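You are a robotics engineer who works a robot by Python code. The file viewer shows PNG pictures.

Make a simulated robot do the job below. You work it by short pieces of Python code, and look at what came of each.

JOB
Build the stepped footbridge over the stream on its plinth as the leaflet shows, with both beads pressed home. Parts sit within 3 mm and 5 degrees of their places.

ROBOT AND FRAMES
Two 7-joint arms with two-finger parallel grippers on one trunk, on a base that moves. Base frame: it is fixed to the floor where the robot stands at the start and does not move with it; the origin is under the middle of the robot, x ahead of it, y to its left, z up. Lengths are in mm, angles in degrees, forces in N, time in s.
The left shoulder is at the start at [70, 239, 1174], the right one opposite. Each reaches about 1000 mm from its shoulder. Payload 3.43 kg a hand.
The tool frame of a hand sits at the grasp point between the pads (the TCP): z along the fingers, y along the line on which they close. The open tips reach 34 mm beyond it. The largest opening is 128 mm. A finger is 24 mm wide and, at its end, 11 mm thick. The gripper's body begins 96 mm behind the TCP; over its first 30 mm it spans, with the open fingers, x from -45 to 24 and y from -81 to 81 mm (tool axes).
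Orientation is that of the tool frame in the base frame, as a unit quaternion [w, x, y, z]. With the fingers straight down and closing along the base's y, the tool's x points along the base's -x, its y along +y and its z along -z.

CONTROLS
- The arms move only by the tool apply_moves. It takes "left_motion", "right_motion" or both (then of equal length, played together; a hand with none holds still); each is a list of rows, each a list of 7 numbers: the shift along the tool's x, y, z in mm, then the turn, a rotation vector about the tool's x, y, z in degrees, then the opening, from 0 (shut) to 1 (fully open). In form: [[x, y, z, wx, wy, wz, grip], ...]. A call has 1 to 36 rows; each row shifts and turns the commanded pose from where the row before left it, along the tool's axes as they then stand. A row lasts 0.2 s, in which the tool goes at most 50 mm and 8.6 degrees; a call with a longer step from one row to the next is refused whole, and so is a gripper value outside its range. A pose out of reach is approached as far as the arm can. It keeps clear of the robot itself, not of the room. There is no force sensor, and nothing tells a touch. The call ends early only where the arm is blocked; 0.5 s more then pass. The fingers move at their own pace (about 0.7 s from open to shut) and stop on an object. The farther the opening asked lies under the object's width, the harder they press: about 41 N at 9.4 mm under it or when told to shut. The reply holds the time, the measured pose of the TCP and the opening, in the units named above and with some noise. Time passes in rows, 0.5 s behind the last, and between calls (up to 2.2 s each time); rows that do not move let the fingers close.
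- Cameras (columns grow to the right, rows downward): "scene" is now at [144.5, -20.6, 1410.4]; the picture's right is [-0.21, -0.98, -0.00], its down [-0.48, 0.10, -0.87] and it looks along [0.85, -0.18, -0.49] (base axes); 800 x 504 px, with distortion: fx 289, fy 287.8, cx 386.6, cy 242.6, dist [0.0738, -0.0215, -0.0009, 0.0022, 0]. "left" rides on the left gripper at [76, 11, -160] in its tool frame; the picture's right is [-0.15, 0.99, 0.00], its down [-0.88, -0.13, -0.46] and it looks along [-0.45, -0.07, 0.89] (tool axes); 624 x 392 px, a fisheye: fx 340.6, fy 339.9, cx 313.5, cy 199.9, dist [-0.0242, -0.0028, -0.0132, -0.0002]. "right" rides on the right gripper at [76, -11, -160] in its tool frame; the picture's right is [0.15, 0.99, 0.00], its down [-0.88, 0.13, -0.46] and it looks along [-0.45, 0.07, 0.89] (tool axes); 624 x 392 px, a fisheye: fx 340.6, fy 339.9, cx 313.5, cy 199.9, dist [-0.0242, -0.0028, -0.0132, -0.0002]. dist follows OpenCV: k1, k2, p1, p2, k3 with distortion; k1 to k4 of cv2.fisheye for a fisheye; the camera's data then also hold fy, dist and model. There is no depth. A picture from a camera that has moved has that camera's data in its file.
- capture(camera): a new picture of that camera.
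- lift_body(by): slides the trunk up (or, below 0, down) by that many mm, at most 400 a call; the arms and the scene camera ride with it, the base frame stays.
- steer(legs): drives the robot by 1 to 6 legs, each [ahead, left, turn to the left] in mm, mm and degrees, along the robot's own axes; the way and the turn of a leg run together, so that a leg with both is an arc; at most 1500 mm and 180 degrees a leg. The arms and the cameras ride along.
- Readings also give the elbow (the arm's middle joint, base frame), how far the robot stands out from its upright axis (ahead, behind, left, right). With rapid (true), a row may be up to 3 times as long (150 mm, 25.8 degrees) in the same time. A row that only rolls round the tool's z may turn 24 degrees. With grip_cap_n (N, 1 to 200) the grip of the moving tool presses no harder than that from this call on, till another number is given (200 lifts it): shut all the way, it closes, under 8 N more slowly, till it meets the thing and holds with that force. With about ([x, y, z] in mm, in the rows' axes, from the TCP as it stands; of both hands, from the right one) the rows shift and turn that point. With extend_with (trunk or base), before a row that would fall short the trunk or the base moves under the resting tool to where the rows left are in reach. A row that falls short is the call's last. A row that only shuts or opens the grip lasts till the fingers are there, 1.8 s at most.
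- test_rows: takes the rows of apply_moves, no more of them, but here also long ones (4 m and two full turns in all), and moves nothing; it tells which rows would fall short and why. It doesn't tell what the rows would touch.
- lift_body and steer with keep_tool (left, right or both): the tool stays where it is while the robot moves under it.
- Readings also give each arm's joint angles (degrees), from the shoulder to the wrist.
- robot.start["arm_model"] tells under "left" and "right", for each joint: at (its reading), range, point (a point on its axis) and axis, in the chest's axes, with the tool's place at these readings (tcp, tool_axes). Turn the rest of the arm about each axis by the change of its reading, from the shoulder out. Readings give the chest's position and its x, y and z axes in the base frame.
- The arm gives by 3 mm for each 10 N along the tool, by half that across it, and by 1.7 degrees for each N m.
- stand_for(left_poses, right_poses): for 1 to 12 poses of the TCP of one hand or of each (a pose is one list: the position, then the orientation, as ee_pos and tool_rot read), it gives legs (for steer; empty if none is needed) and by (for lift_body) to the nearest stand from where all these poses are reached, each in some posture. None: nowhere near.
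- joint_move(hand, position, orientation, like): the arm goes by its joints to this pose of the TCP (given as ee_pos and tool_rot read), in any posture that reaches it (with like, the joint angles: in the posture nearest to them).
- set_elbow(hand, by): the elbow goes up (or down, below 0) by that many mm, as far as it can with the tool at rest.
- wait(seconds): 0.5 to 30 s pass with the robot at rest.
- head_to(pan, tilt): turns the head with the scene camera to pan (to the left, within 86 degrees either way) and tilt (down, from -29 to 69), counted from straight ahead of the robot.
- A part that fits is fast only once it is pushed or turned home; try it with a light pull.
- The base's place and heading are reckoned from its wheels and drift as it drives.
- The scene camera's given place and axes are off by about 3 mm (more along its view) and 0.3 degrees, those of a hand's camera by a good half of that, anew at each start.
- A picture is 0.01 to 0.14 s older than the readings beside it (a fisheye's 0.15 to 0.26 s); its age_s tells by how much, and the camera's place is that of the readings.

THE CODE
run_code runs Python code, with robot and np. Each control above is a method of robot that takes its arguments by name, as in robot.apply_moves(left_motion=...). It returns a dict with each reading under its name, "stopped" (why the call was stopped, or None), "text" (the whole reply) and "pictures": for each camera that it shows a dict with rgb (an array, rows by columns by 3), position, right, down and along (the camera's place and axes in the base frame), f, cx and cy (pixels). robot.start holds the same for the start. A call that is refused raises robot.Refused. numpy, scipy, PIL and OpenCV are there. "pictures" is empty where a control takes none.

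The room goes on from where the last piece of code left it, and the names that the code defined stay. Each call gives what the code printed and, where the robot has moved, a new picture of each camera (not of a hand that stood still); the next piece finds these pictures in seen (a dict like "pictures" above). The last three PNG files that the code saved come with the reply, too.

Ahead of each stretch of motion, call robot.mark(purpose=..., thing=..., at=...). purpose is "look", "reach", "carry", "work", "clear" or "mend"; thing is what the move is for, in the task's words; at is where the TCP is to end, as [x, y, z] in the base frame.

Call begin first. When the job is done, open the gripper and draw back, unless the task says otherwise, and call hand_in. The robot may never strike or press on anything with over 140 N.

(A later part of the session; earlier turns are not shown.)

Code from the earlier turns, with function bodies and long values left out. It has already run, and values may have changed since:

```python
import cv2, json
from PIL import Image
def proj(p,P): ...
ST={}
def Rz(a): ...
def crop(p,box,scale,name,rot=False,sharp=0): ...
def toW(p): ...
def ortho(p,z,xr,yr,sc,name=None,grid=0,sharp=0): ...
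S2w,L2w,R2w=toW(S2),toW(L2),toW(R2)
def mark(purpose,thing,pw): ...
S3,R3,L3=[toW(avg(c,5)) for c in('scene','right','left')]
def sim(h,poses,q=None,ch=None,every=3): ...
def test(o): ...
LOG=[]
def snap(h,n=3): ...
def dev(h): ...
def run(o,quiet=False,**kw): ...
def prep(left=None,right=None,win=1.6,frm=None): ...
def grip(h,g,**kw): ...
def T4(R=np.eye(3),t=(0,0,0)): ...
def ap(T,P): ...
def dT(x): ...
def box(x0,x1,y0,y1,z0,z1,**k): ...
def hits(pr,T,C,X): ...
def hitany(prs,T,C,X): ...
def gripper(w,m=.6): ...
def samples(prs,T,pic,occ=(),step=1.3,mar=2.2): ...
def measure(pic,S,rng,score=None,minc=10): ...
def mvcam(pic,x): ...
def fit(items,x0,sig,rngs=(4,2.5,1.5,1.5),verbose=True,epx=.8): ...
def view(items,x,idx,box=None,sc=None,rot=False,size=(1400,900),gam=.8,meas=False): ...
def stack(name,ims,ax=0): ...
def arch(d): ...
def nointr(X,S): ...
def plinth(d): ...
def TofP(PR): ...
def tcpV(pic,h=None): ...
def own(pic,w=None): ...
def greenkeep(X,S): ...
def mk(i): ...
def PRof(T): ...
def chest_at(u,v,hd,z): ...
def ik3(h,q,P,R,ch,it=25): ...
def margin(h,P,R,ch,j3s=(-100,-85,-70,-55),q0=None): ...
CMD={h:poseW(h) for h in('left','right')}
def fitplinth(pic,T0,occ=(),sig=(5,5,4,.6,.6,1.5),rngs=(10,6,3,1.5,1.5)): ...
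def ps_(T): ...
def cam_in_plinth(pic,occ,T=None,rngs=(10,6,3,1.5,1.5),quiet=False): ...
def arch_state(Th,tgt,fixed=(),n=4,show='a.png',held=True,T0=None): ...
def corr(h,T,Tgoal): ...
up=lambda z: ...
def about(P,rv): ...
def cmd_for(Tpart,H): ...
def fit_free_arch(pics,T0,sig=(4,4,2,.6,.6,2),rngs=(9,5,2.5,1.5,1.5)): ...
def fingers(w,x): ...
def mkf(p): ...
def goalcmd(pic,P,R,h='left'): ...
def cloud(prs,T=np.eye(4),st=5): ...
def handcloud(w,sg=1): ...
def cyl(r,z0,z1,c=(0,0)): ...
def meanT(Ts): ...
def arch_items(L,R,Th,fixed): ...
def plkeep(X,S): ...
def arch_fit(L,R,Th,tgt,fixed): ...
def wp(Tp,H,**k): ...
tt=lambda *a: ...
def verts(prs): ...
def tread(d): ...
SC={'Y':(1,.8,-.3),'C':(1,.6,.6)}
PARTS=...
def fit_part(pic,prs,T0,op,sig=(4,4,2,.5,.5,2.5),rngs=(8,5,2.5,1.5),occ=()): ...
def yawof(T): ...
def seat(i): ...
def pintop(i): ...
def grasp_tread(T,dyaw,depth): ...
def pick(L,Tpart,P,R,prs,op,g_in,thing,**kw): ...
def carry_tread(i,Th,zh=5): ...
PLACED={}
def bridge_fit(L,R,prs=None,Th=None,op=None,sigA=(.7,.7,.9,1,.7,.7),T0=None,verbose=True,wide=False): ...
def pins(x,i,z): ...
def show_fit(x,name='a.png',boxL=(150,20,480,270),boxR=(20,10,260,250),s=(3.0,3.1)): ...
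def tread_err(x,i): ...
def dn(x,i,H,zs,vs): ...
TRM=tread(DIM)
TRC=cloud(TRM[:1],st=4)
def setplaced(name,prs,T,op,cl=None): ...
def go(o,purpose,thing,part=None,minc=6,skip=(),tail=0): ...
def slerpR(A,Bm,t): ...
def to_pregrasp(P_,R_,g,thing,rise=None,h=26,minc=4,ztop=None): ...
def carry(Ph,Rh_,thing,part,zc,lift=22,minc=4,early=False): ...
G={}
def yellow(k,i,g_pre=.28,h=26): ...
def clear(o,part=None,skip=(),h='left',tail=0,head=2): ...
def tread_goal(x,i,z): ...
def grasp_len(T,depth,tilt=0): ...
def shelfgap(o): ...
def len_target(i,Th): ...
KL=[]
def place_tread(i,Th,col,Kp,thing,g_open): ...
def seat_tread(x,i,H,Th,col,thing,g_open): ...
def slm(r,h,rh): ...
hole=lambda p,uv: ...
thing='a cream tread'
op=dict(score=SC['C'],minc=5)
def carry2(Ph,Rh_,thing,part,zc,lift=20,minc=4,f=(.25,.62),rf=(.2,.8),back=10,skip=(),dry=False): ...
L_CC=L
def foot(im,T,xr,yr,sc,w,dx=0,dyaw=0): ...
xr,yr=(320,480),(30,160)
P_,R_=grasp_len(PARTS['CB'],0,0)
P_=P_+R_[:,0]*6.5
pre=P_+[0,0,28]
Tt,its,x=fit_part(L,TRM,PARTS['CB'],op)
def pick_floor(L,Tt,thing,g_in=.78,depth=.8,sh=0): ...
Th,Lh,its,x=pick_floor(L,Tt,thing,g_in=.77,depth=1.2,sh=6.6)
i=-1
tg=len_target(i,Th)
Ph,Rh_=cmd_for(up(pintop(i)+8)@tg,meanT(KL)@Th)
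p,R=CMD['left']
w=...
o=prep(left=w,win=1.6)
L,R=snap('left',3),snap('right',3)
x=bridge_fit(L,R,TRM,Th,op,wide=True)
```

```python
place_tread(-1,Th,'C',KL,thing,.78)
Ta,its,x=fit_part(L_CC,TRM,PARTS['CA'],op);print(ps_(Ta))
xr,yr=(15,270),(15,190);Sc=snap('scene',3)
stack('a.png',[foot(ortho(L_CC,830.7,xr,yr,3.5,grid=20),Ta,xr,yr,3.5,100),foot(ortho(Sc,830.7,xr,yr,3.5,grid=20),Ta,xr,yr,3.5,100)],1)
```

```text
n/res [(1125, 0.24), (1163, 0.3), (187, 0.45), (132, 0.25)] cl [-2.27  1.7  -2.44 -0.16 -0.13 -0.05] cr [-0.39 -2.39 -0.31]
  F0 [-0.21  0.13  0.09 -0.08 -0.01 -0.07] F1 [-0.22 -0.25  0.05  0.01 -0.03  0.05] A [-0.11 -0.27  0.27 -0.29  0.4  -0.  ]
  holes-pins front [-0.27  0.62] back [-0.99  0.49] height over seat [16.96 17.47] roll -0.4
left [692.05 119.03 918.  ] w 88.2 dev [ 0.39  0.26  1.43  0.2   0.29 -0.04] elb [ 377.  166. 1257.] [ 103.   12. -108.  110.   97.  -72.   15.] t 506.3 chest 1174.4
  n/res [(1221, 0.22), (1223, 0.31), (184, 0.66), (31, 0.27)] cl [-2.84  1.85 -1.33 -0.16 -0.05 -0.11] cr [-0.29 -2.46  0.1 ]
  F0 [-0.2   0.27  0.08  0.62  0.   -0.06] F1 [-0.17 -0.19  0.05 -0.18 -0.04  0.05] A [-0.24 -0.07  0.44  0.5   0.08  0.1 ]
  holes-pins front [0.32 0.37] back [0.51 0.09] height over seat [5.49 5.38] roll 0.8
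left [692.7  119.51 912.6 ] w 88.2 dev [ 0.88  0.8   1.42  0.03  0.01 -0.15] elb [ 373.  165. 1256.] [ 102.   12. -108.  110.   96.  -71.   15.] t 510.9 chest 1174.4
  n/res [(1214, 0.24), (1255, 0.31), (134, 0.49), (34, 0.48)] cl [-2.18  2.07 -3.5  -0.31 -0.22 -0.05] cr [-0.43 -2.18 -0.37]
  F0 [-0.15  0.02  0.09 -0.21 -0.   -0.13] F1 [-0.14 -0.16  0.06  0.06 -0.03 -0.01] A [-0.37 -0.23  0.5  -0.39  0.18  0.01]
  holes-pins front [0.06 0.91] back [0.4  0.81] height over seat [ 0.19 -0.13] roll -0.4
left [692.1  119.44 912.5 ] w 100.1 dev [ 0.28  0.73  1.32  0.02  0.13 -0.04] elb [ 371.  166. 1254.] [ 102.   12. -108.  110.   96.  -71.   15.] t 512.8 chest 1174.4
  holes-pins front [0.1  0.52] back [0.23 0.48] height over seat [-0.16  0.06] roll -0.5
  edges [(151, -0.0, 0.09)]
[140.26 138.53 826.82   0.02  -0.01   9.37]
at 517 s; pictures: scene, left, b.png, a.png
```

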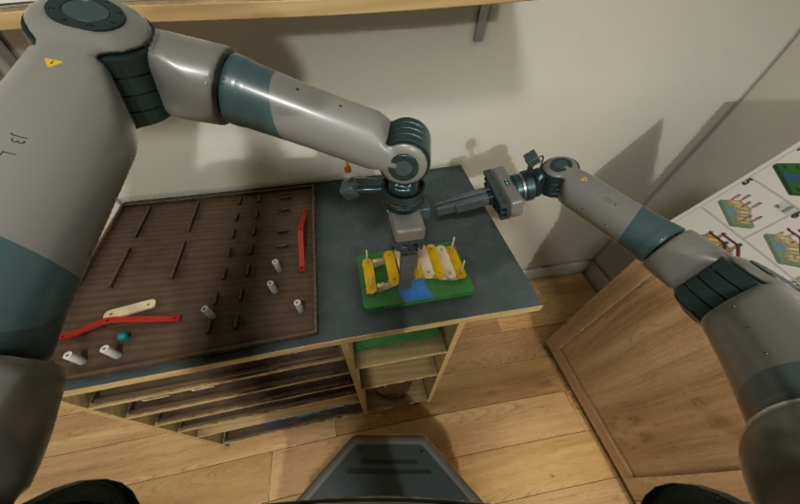

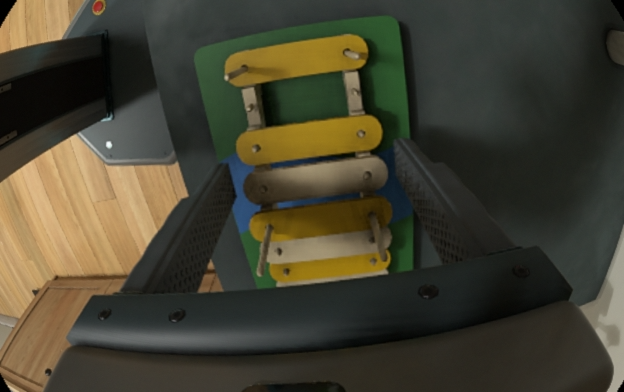

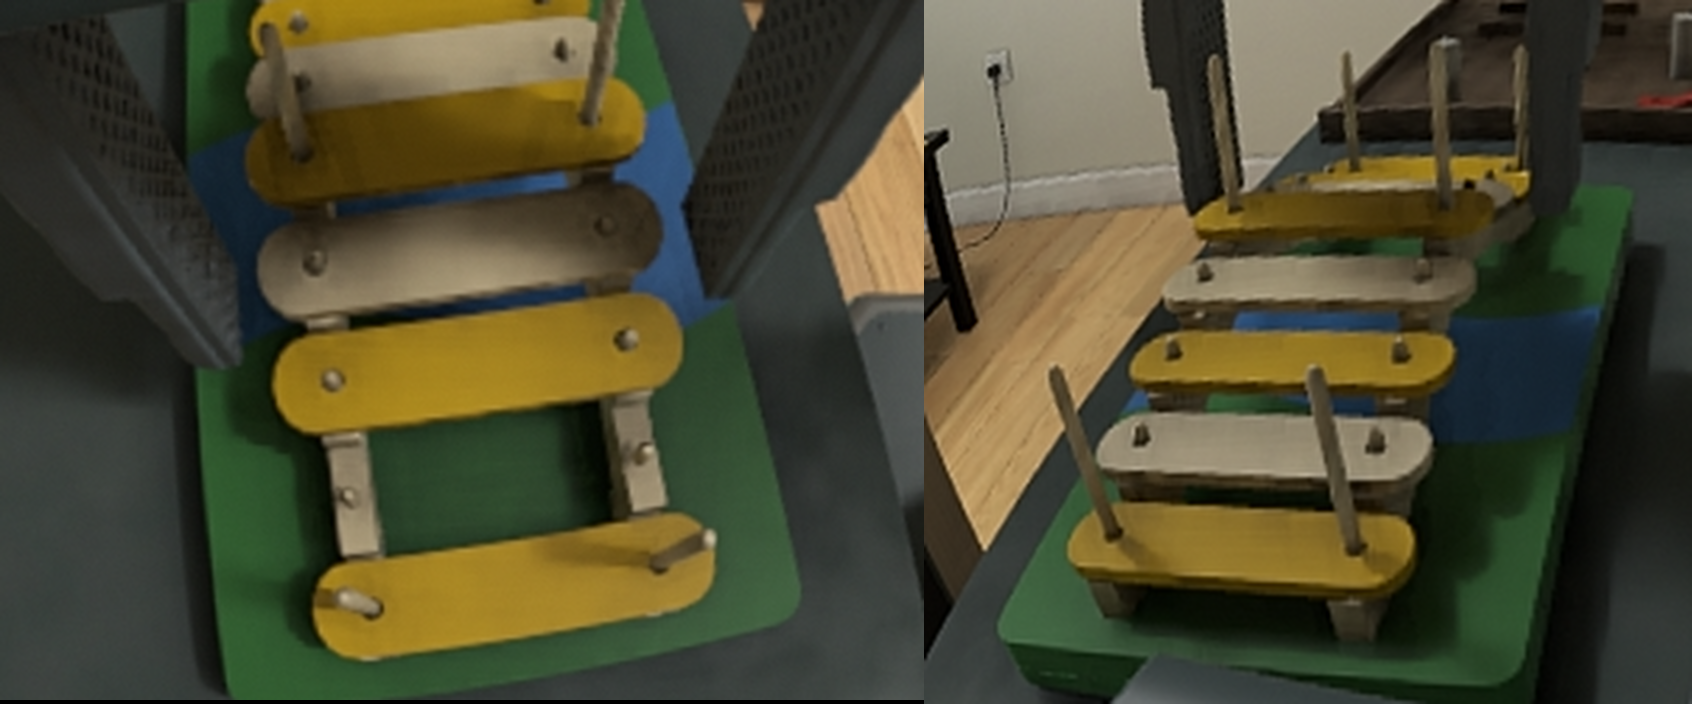

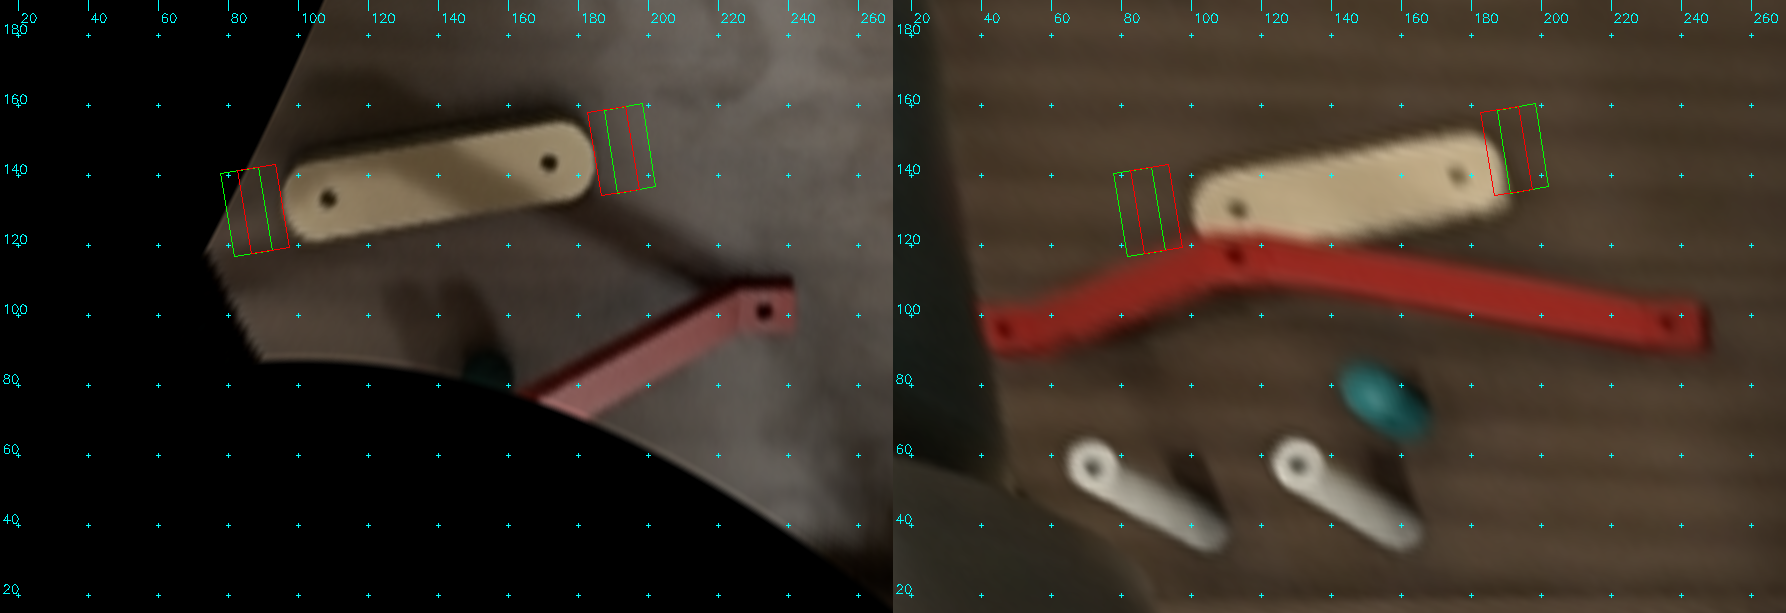

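```python
PARTS['CA']=T4(Rz(9.37),(140.3,138.5,826.7))
P_,R_=grasp_len(PARTS['CA'],0,0);pre=P_+[0,0,40];p,R=CMD['left'];print(P_)
w=[dict(p=p+[0,0,20],v=22),dict(p=(660,120,955),v=36),dict(p=(575,135,955),R=slerpR(R,R_,.08)),dict(p=(350,170,925),R=slerpR(R,R_,.6)),dict(p=(170,148,912),R=R_,g=.79),dict(p=pre,v=18)]
o=prep(left=w,win=1.6);sim('left',o['left'][0]+[(P_,R_)]);clear(o);test(o)
print([ (j['range']) for j in robot.start['arm_model']['left']['joints']] if 'joints' in robot.start['arm_model']['left'] else robot.start['arm_model']['left'].keys())
```

```text
[140.3 138.5 860.7]
0 [692. 119. 911.] q [ 102.   12. -108.  109.   96.  -71.   15.] e 0.0 elb [ 374.  168. 1252.] wr [ 692.  120. 1147.]
3 [653. 122. 952.] q [ 106.   17. -107.  114.  100.  -73.   14.] e 0.0 elb [ 330.  162. 1279.] wr [ 654.  123. 1188.]
6 [537. 141. 950.] q [ 108.   34. -111.  122.   98.  -73.   22.] e 0.0 elb [ 212.  136. 1279.] wr [ 537.  142. 1186.]
9 [432. 157. 936.] q [ 109.   48. -116.  125.   95.  -74.   34.] e 0.0 elb [ 114.   88. 1263.] wr [ 432.  158. 1172.]
12 [328. 167. 923.] q [ 111.   62. -120.  124.   92.  -76.   44.] e 0.0 elb [  35.   20. 1241.] wr [ 328.  168. 1159.]
15 [219. 154. 916.] q [ 114.   78. -122.  123.   90.  -80.   52.] e 0.0 elb [ -28.  -70. 1208.] wr [ 219.  154. 1152.]
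18 [145. 140. 903.] q [ 116.   87. -123.  119.   88.  -83.   51.] e 0.0 elb [ -53. -131. 1180.] wr [ 145.  140. 1139.]
20 [140. 138. 861.] q [ 112.   87. -126.  118.   84.  -77.   51.] e 0.0 elb [ -52. -128. 1176.] wr [ 140.  139. 1097.]
  clear {'archB': (15.4, 1, 'hand'), 'archF': (16.3, 1, 'hand'), 'R1': (20.6, 18, 'hand'), 't0': (12.9, 1, 'hand'), 't-2': (15.0, 1, 'hand'), 't-1': (8.0, 1, 'hand')} zmin 867
19 rows: every row is in reach
dict_keys(['at', 'range', 'point', 'axis', 'slides', 'tcp', 'tool_axes'])
at 520 s; pictures: scene
```

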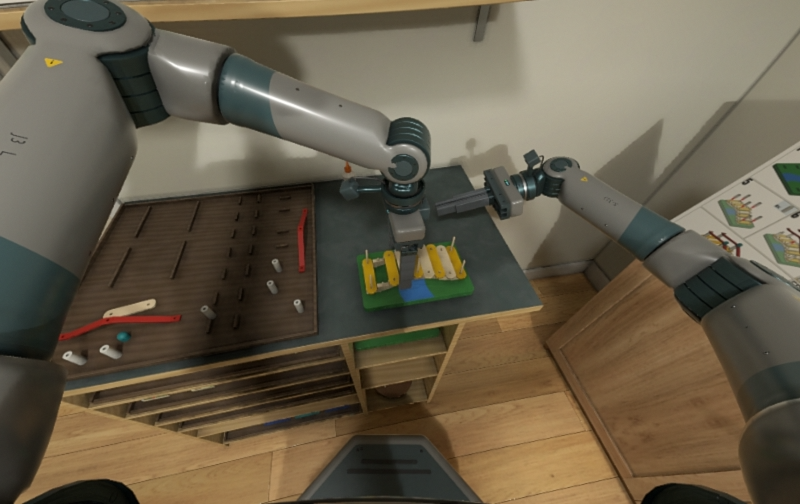

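```python
print(robot.start['arm_model']['left']['range'])
Pq=np.array([[-53,-131,1180.],[-53,-131,0],[-150,-131,1180],[-150,-131,0]])
ims=[];seenk=set()
for k,p in enumerate(LOG):
    if p['rgb'].shape[1]!=800: continue
    key=tuple(np.round(p['along'],1))+tuple(np.round(p['position'][:2]/50))
    if key in seenk: continue
    seenk.add(key);print(k,np.round(p['position']),np.round(p['along'],2),np.round(proj(p,Pq)).tolist())
    im=p['rgb'].copy()
    for u_ in proj(p,Pq):
        if np.abs(u_).max()<3000: cv2.circle(im,tuple(int(a) for a in u_),4,(255,0,0),-1)
    ims.append(cv2.resize(im,(500,315)))
while len(ims)%3: ims.append(ims[0]*0)
Image.fromarray(np.vstack([np.hstack(ims[i:i+3]) for i in range(0,len(ims),3)])).save('a.png')
```

```text
[[-66.0, 170.0], [-23.0, 147.0], [-147.0, 147.0], [2.0, 144.0], [-164.0, 164.0], [-115.0, 115.0], [-172.0, 172.0]]
7 [ 605. -234. 1378.] [ 0.11  0.63 -0.77] [[10851.0, -1874.0], [195.0, 499.0], [34397.0, -6338.0], [164.0, 506.0]]
at 520 s; pictures: a.png
```

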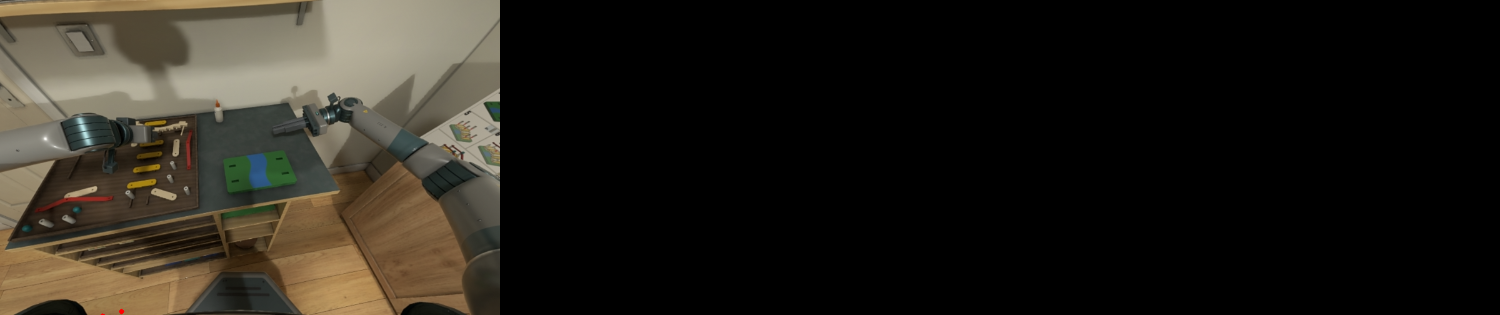

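```python
Rr=snap('right',1);S0=toW(robot.start['pictures']['scene'])
def mk_(p,sc):
    im=cv2.resize(p['rgb'],None,fx=sc,fy=sc)
    for (u,v) in ((-53,-131),(-200,-131),(-200,-300)):
        pts=proj(p,np.array([[u,v,z] for z in np.linspace(0,1250,26)]))*sc
        for a in pts:
            if np.abs(a).max()<5000: cv2.circle(im,tuple(int(b) for b in a),2,(255,0,0),-1)
    return im
print(S0['position'],S0['along'])
stack('a.png',[mk_(Rr,1.4),mk_(S0,1.1)],1)
```

```text
[-540.73  210.07 1410.4 ] [ 0.87 -0.08 -0.49]
at 523 s; pictures: a.png
```

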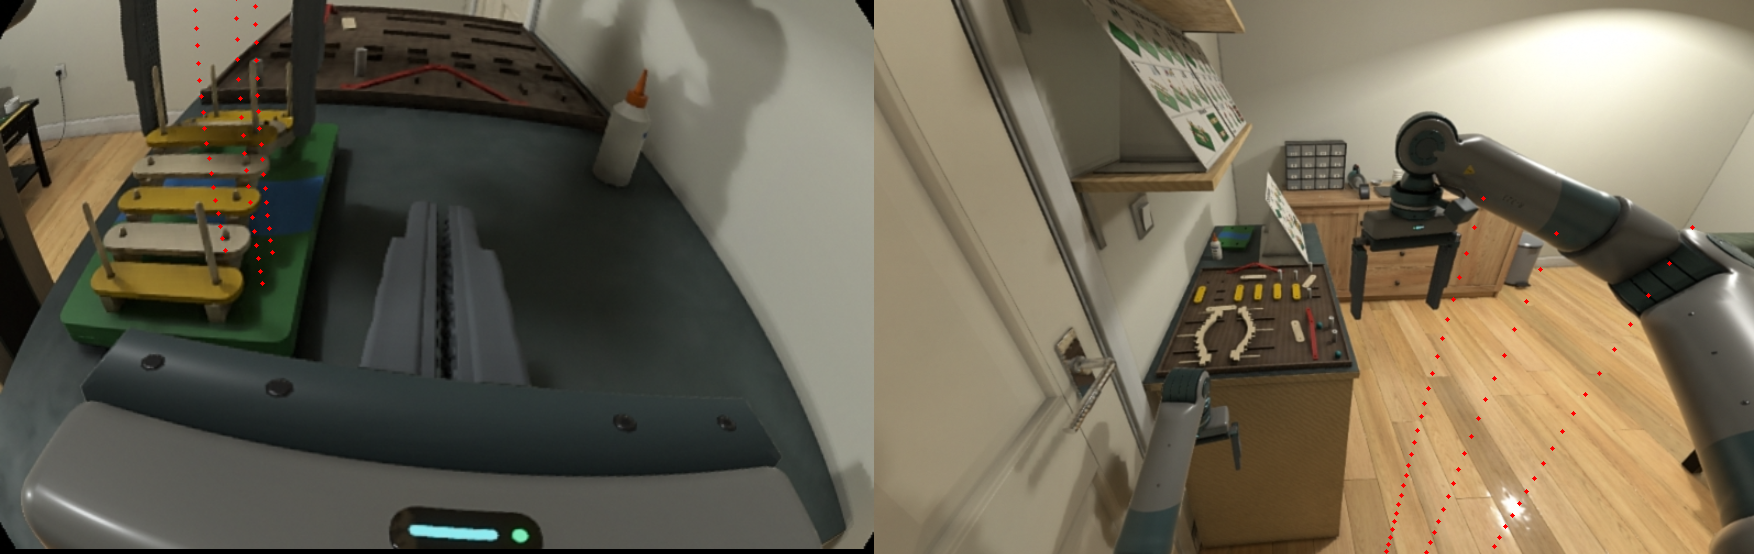

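```python
go(o,'reach',thing,minc=4)
L=snap('left',3);Tt,its,x=fit_part(L,TRM,PARTS['CA'],op);print('  found',ps_(Tt));L_CA=L
stack('a.png',[view(its,x,[0],box=(130,0,500,270),sc=2.7,rot=True),foot(ortho(L,830.7,xr,yr,3.3,grid=20),Tt,xr,yr,3.3,100)],1)
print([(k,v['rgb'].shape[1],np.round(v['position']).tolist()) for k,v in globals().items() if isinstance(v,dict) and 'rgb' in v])
```

```text
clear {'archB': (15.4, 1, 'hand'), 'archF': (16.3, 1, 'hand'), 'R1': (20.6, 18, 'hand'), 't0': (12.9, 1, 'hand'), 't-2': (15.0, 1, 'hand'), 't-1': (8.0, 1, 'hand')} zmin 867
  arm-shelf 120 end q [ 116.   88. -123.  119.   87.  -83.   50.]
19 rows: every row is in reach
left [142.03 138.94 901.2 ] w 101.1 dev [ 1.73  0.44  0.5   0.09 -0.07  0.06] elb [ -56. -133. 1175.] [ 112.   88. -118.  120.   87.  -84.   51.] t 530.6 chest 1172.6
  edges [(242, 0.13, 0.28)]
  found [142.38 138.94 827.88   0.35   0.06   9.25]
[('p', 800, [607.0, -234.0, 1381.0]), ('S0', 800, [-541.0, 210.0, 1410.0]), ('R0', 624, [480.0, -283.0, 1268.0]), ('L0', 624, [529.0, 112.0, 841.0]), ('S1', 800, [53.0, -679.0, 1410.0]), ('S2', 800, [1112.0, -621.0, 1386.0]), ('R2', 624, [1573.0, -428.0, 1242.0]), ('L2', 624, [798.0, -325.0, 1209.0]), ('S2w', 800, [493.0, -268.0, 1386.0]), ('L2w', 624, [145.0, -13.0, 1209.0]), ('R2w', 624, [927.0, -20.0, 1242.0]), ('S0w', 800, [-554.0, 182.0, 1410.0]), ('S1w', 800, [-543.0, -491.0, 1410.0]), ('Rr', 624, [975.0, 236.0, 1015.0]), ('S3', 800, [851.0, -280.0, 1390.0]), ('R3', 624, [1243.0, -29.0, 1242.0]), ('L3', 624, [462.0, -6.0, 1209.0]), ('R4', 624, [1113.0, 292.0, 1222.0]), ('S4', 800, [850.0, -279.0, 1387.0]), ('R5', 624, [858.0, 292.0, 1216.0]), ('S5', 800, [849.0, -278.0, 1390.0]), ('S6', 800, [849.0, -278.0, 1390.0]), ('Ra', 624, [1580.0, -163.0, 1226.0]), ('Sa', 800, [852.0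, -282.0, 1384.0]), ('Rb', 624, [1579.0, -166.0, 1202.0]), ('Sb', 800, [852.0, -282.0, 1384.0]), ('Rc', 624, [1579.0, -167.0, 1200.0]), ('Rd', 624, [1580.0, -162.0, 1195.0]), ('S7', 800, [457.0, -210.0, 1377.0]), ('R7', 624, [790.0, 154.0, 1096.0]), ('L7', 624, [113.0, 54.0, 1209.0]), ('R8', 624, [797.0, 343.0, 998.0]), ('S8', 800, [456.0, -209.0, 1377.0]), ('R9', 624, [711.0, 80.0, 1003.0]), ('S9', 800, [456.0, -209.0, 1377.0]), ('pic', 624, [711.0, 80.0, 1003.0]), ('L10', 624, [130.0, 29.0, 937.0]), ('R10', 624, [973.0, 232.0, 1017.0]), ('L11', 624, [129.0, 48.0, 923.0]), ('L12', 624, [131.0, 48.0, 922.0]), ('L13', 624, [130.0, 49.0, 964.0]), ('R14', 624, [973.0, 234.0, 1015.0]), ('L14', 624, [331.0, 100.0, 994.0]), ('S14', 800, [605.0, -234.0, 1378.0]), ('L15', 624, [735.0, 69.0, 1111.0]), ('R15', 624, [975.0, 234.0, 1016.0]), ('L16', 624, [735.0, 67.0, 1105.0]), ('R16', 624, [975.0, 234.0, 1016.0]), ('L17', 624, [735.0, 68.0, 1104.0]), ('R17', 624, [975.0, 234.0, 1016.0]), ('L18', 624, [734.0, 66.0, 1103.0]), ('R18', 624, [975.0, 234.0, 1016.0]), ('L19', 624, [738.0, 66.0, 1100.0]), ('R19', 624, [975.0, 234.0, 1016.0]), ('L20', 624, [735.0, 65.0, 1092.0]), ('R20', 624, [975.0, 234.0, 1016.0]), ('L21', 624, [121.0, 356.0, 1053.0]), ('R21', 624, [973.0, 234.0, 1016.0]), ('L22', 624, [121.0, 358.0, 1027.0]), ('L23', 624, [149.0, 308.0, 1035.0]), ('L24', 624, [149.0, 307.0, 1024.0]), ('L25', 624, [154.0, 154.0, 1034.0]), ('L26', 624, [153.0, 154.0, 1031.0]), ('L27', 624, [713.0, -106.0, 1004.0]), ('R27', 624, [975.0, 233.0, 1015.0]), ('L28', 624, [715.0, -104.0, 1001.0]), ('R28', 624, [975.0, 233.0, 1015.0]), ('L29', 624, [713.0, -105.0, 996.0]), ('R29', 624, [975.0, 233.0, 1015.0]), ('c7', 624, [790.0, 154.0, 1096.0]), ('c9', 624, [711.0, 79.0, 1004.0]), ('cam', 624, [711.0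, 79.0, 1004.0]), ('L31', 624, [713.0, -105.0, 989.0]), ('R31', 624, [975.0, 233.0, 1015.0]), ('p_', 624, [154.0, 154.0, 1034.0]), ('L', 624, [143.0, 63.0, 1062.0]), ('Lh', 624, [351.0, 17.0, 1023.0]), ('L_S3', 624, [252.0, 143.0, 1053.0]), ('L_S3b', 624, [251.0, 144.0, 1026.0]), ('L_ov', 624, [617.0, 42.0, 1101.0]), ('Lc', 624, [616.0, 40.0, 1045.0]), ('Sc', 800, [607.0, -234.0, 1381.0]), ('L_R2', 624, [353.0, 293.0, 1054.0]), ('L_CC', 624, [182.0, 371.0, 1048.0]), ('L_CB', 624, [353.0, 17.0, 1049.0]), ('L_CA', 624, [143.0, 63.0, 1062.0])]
at 532 s; pictures: scene, left, a.png
```

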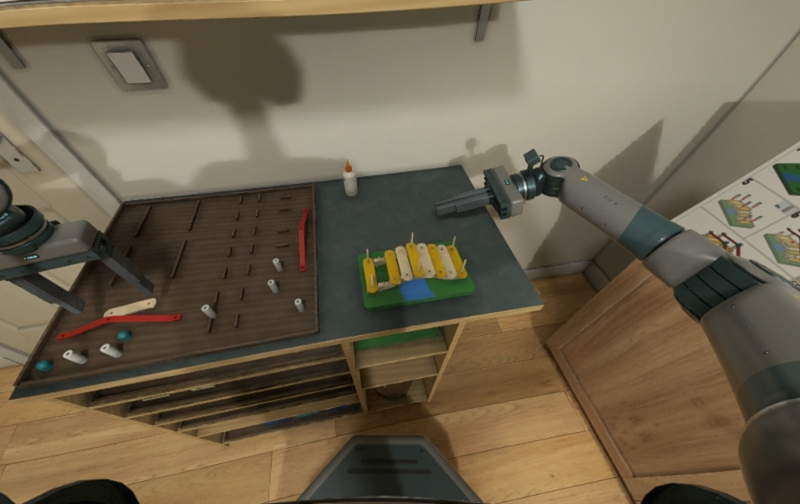

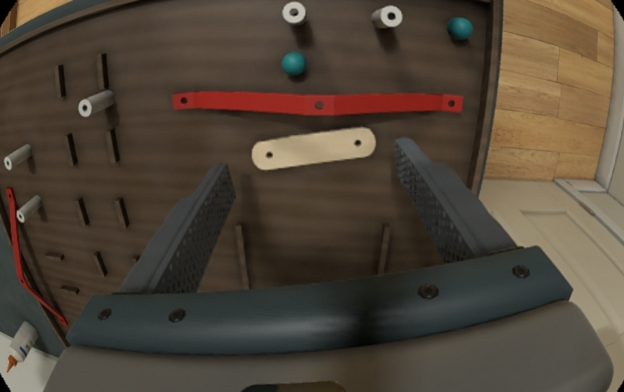

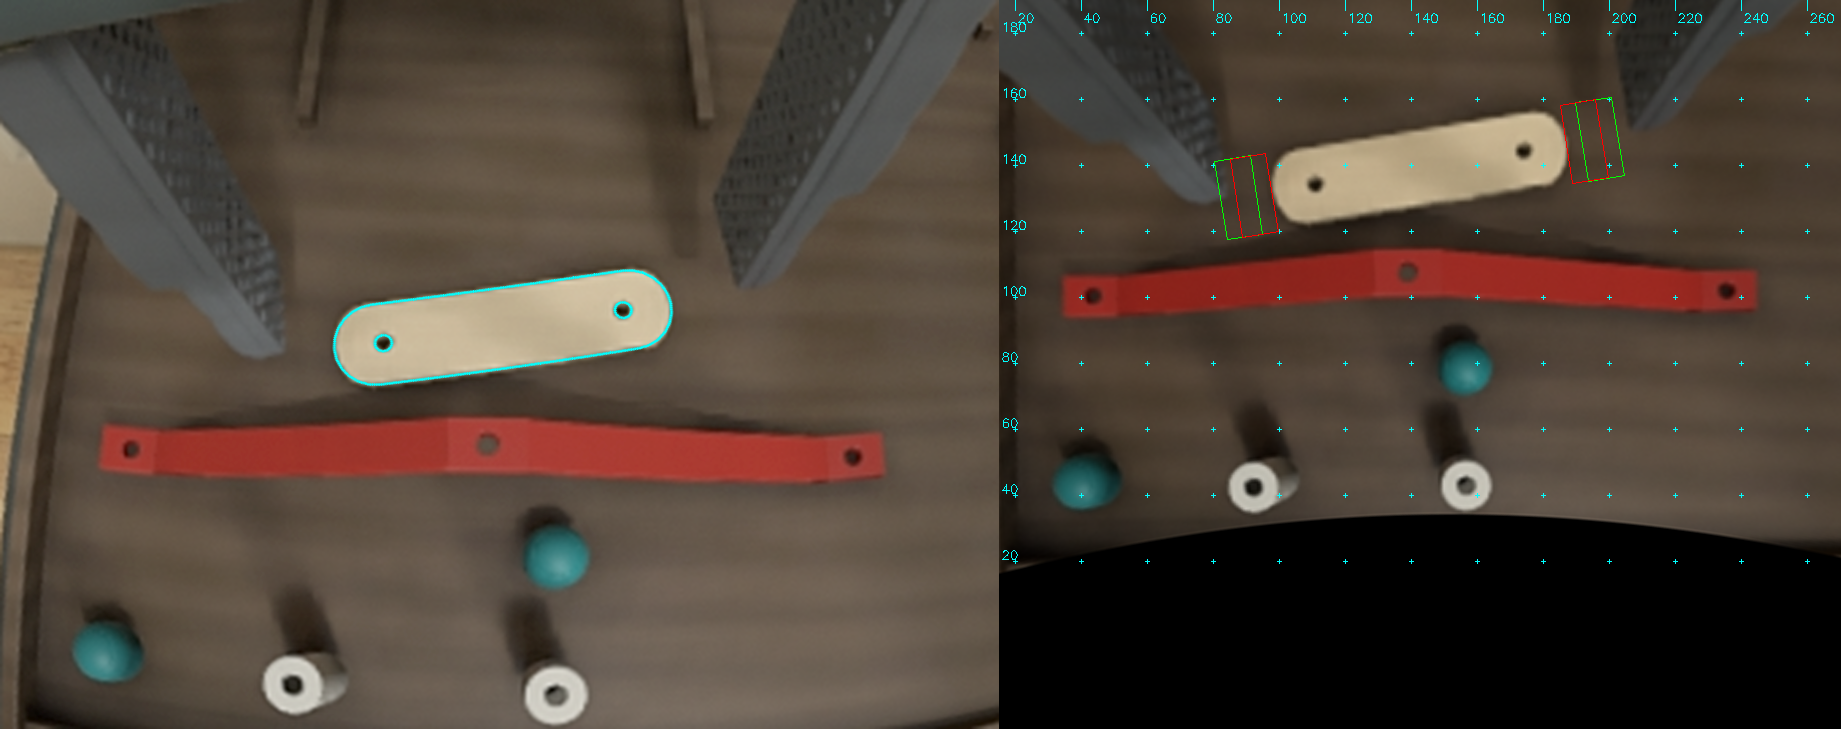

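```python
Th,Lh,its,x=pick_floor(L,Tt,thing,g_in=.77,depth=1.2);G.update(Th=Th);L_CAb=Lh
if not 86<ST['left_width']<91: raise RuntimeError('grip odd')
i=-3;tg=len_target(i,Th);Ph,Rh_=cmd_for(up(pintop(i)+8)@tg,meanT(KL)@Th)
p,R=CMD['left']
w=[dict(p=p+[0,0,12],v=10),dict(p=p+[3,4,40],v=22),dict(p=(200,160,920),R=slerpR(R,Rh_,.12)),dict(p=(420,150,932),R=slerpR(R,Rh_,.7)),dict(p=(570,122,955),R=Rh_),dict(p=(Ph[0]-3,Ph[1],955),v=38),dict(p=Ph+[0,0,8],v=20),dict(p=Ph,v=8)]
o=prep(left=w,win=1.6);go(o,'carry',thing,ap(Th,TRC),4)
L,R=snap('left',3),snap('right',3);x=bridge_fit(L,R,TRM,Th,op,wide=True);e,z=tread_err(x,i);show_fit(x,'a.png')
```

```text
left [141.54 139.59 862.9 ] w 99.0 dev [ 1.62  1.2   2.29  0.29 -0.28 -0.16] elb [ -55. -135. 1172.] [ 108.   87. -121.  119.   84.  -78.   51.] t 533.7 chest 1172.6
  edges [(284, 0.07, 0.43)]
tread in tool [ 0.15  0.24 33.22]
left [141.49 139.18 862.5 ] w 87.9 dev [ 1.57  0.79  1.89  0.03 -0.23 -0.32] elb [ -56. -133. 1173.] [ 108.   87. -121.  119.   84.  -78.   50.] t 535.7 chest 1172.6
  edges [(247, 0.09, 0.48)]
held [   0.03    1.02   32.12 -179.2    -0.98  -90.57] [0.17 0.26 0.6  0.69 0.64 0.29]
  clear {'archB': (9.3, 21, 'part'), 'archF': (9.3, 21, 'part'), 'R1': (12.4, 2, 'hand'), 't-2': (3.9, 21, 'hand'), 't-4': (21.7, 21, 'hand'), 't-1': (23.2, 20, 'part')} zmin 844
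  arm-shelf 122 end q [ 101.   17. -107.  113.   96.  -74.   14.]
Traceback (most recent call last):
  File "code111", line 6, in <module>
    o=prep(left=w,win=1.6);go(o,'carry',thing,ap(Th,TRC),4)
                           ~~^^^^^^^^^^^^^^^^^^^^^^^^^^^^^^
  File "code76", line 14, in go
    if c<minc or min(em)<75 or not test(o): raise RuntimeError('path not accepted')
                                            ^^^^^^^^^^^^^^^^^^^^^^^^^^^^^^^^^^^^^^^
RuntimeError: path not accepted
at 537 s; pictures: scene, left
```

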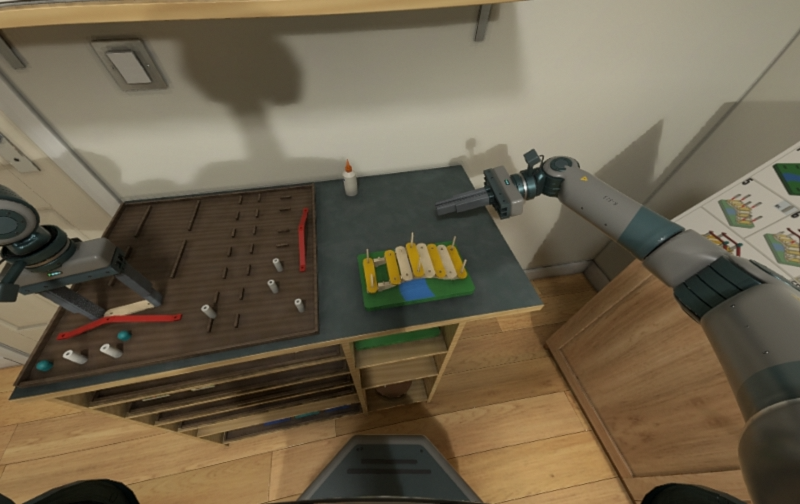

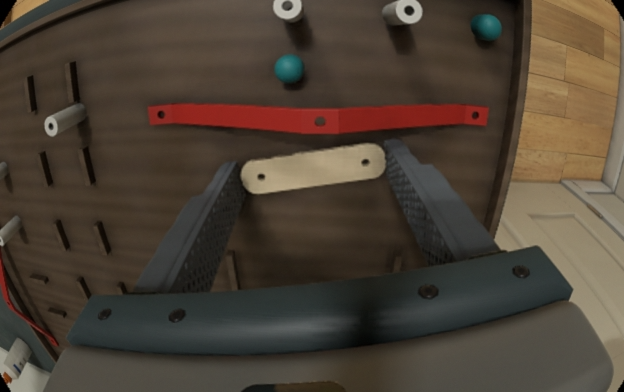

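```python
go(o,'carry',thing,ap(Th,TRC),3)
L,R=snap('left',3),snap('right',3);x=bridge_fit(L,R,TRM,Th,op,wide=True);e,z=tread_err(x,i);show_fit(x,'a.png')
```

```text
clear {'archB': (9.3, 21, 'part'), 'archF': (9.3, 21, 'part'), 'R1': (12.4, 2, 'hand'), 't-2': (3.9, 21, 'hand'), 't-4': (21.7, 21, 'hand'), 't-1': (23.2, 20, 'part')} zmin 844
  arm-shelf 122 end q [ 101.   17. -107.  113.   96.  -74.   14.]
22 rows: every row is in reach
left [651.68 118.81 913.4 ] w 87.9 dev [-0.4   0.26  1.1  -0.09 -0.06 -0.22] elb [ 335.  166. 1251.] [ 102.   17. -108.  114.   95.  -73.   14.] t 545.2 chest 1175.1
  n/res [(863, 0.26), (1251, 0.3), (229, 0.45), (119, 0.21)] cl [-2.24  0.41 -2.33 -0.34 -0.01 -0.  ] cr [ 1.   -0.94 -0.81]
  F0 [-0.26  0.08  0.12 -0.14 -0.02 -0.06] F1 [-0.12 -0.19  0.06 -0.17 -0.03 -0.02] A [ 0.1   0.5  -1.16 -0.88 -0.1  -0.34]
  holes-pins front [0.12 1.12] back [0.25 1.12] height over seat [14.9  14.33] roll -0.9
at 547 s; pictures: scene, left, a.png
```

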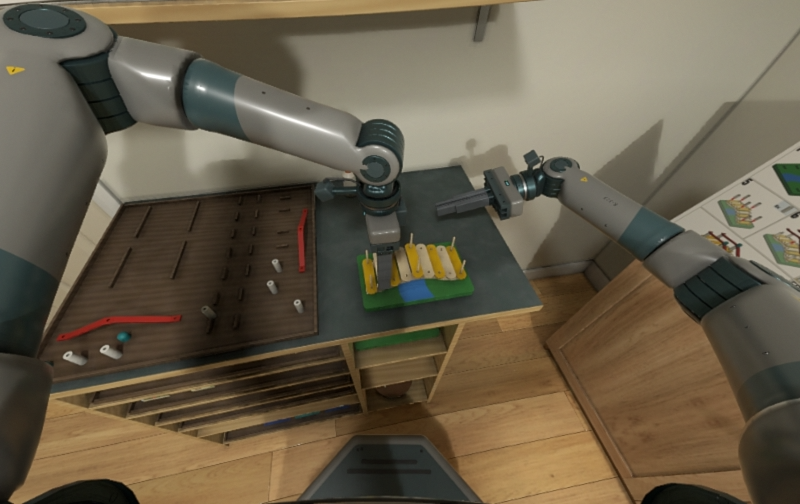

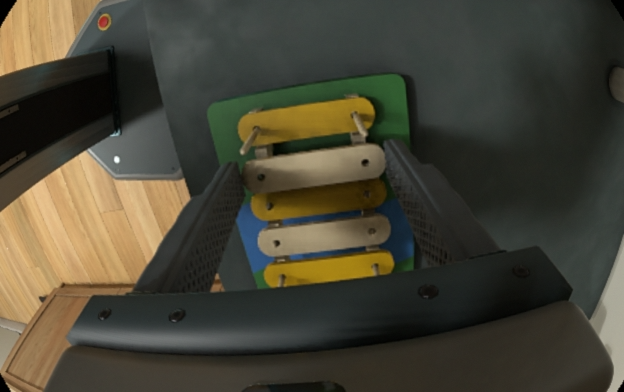

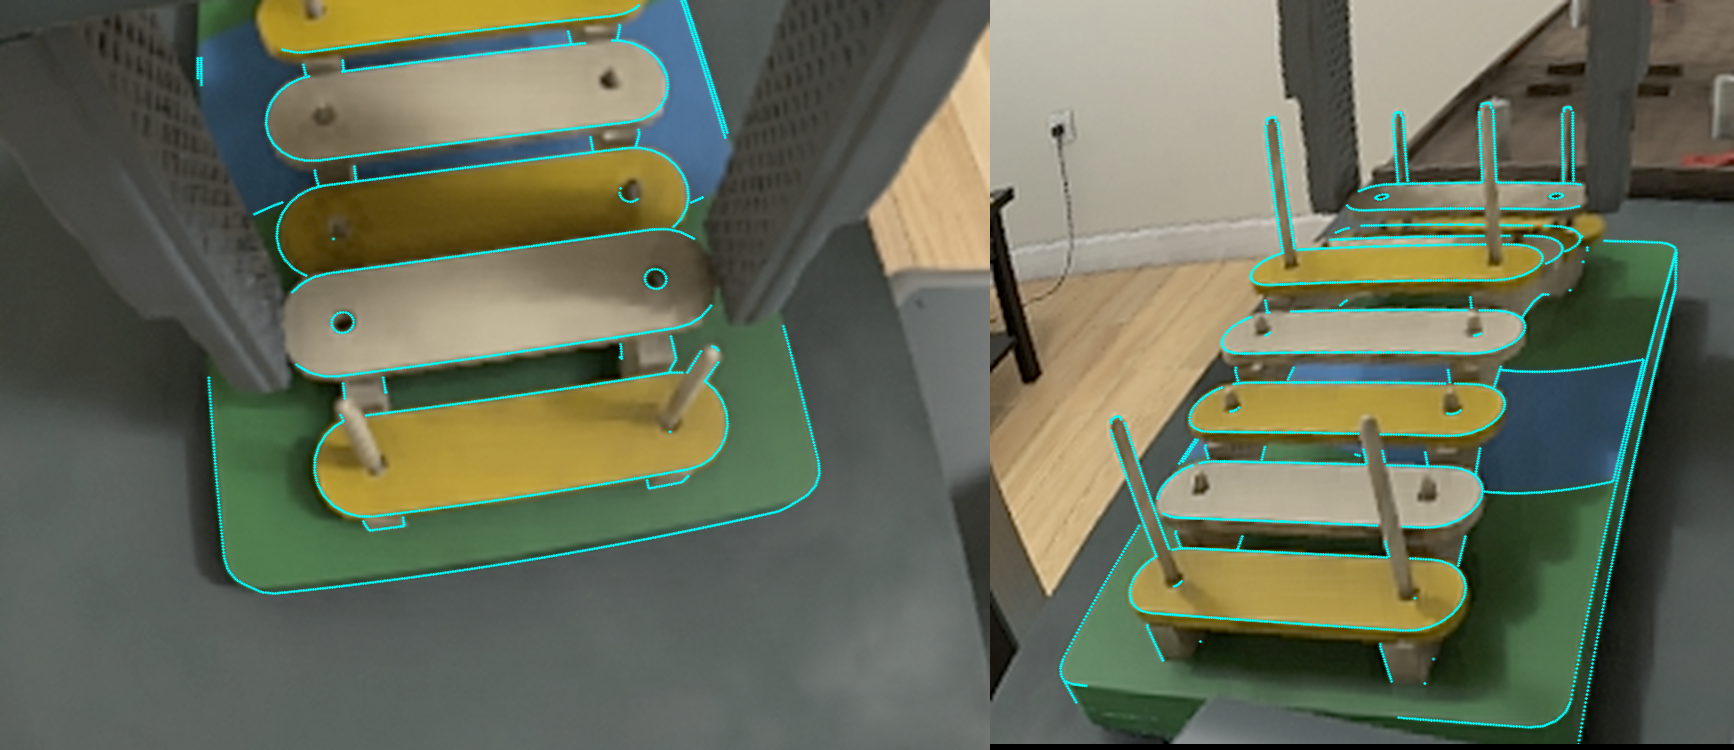

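```python
place_tread(-3,Th,'C',KL,thing,.78)
stack('a.png',[S3['rgb'],S2w['rgb']],1)
```

```text
n/res [(873, 0.27), (1242, 0.31), (228, 0.43), (120, 0.22)] cl [-2.27  0.47 -2.35 -0.36 -0.02 -0.01] cr [ 1.03 -0.91 -0.68]
  F0 [-0.32  0.1   0.12 -0.14 -0.02 -0.03] F1 [-0.04 -0.17  0.04 -0.19 -0.02 -0.04] A [ 0.1   0.5  -1.19 -0.85 -0.06 -0.31]
  holes-pins front [0.03 1.1 ] back [0.16 1.21] height over seat [14.84 14.29] roll -0.9
left [651.29 117.85 903.2 ] w 87.9 dev [ 0.12  0.77  0.63 -0.21  0.29 -0.23] elb [ 334.  167. 1246.] [ 101.   17. -108.  115.   93.  -72.   16.] t 553.1 chest 1175.1
  n/res [(1033, 0.29), (1266, 0.35), (223, 0.42), (52, 0.32)] cl [-3.17  4.1  -2.4  -0.53 -0.25 -0.22] cr [ 0.84 -0.77 -1.24]
  F0 [-0.28  0.1   0.13 -1.24 -0.03  0.03] F1 [-0.12 -0.24  0.03  0.27 -0.03 -0.04] A [-0.08  0.49 -1.06 -0.77  0.12 -0.23]
  holes-pins front [-0.16 -0.23] back [-0.14  0.15] height over seat [5.48 5.33] roll -0.1
left [651.28 117.14 897.6 ] w 87.9 dev [-0.03  0.22  0.43  0.21 -0.22 -0.22] elb [ 331.  168. 1242.] [ 100.   18. -109.  116.   92.  -72.   16.] t 557.7 chest 1175.1
  n/res [(957, 0.25), (1300, 0.31), (201, 0.4), (41, 0.4)] cl [-3.28  1.27 -2.25 -0.56 -0.19 -0.19] cr [ 0.96 -0.97 -0.77]
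  F0 [-0.29  0.22  0.14 -0.56 -0.03  0.05] F1 [-0.12 -0.2   0.02  0.12 -0.03 -0.05] A [-0.05 -0.1   0.41 -1.77  0.06 -0.23]
  holes-pins front [-0.96 -0.22] back [-0.95  0.08] height over seat [1.58 2.  ] roll -0.7
left [651.17 117.23 897.7 ] w 100.0 dev [-0.15  0.31  0.53  0.09 -0.11 -0.22] elb [ 331.  168. 1242.] [ 100.   18. -109.  116.   92.  -72.   16.] t 559.6 chest 1175.1
  holes-pins front [-1.05 -0.63] back [-1.02 -0.18] height over seat [1.52 2.03] roll -1.3
at 561 s; pictures: scene, left, b.png, a.png
```

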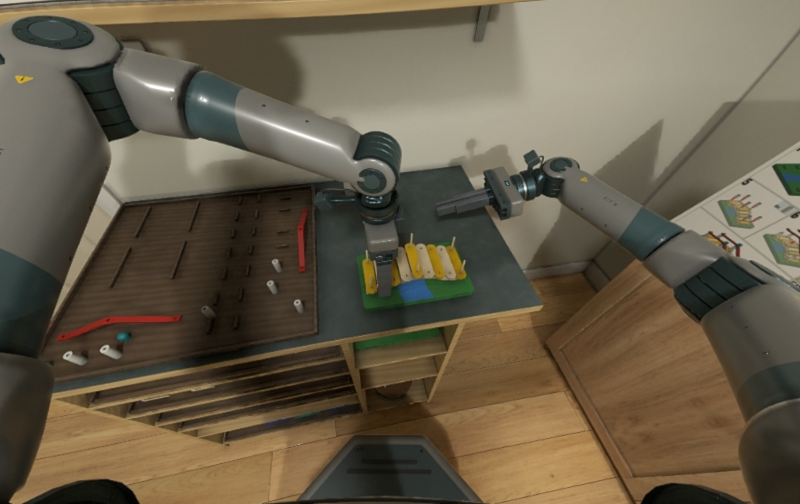

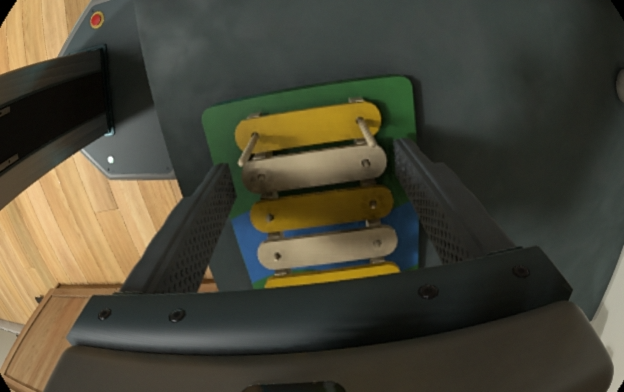

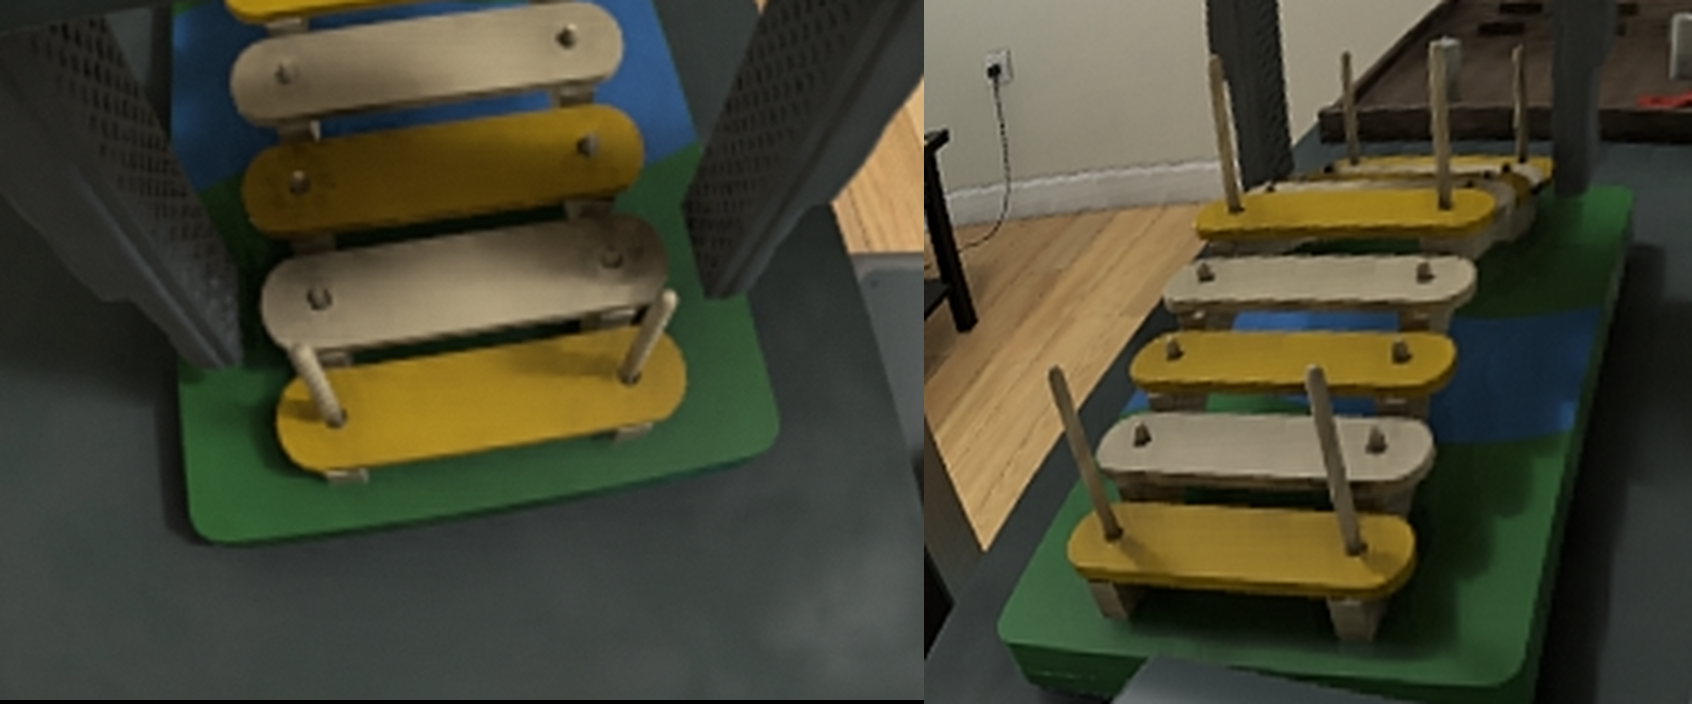

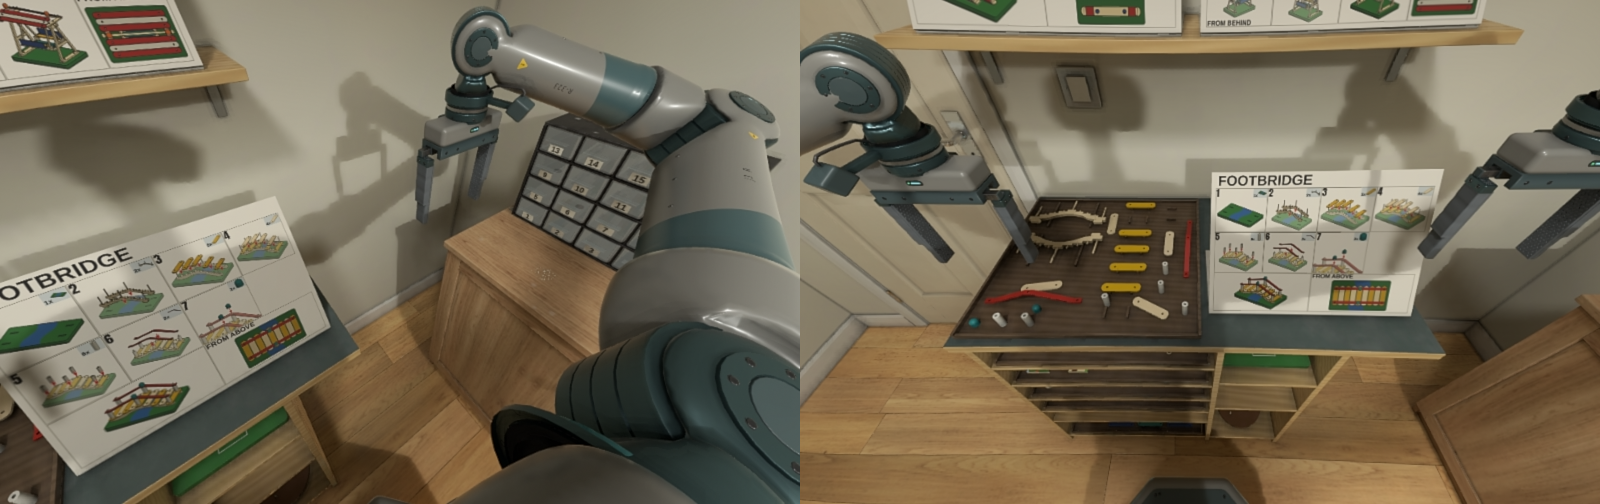

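```python
L,R=snap('left',4),snap('right',4)
Tsave=PLACED.pop('t-3')
for T0_ in (Tsave[1],seat(-3)):
    x=bridge_fit(L,R,TRM,None,dict(score=SC['C'],minc=4),sigA=(1,1,2,1,1,1),T0=T0_,verbose=True);e,z=tread_err(x,-3)
show_fit(x,'a.png',boxL=(215,90,410,270),boxR=(110,55,220,110),s=(4.6,8))
stack('b.png',[crop(S2w,(405,160,650,322),4,None,False,.6),crop(S3,(0,280,335,475),2.7,None,False,.6)],1)
```

```text
n/res [(980, 0.26), (1340, 0.31), (221, 0.37), (40, 0.23)] cl [-3.33  0.97 -2.24 -0.26 -0.24 -0.17] cr [ 1.02 -0.98 -0.63]
  F0 [-0.23  0.36  0.15 -0.1  -0.02  0.04] F1 [-0.08 -0.27  0.04 -0.38 -0.03 -0.07] A [ 0.16  0.02 -0.06 -0.3   0.09 -0.03]
  holes-pins front [-1.07 -0.79] back [-0.95 -0.4 ] height over seat [1.4  2.02] roll -1.6
  n/res [(982, 0.26), (1344, 0.31), (213, 0.36), (9, 0.29)] cl [-3.33  1.   -2.26 -0.28 -0.25 -0.17] cr [ 1.04 -1.   -0.72]
  F0 [-0.19  0.37  0.15 -0.1  -0.01  0.03] F1 [-0.06 -0.32  0.05 -0.45 -0.02 -0.06] A [-0.52  0.12 -0.11  0.32 -0.3  -0.45]
  holes-pins front [-0.3  -0.44] back [-0.06 -0.08] height over seat [-0.28  0.05] roll 0.3
at 566 s; pictures: a.png, b.png
```

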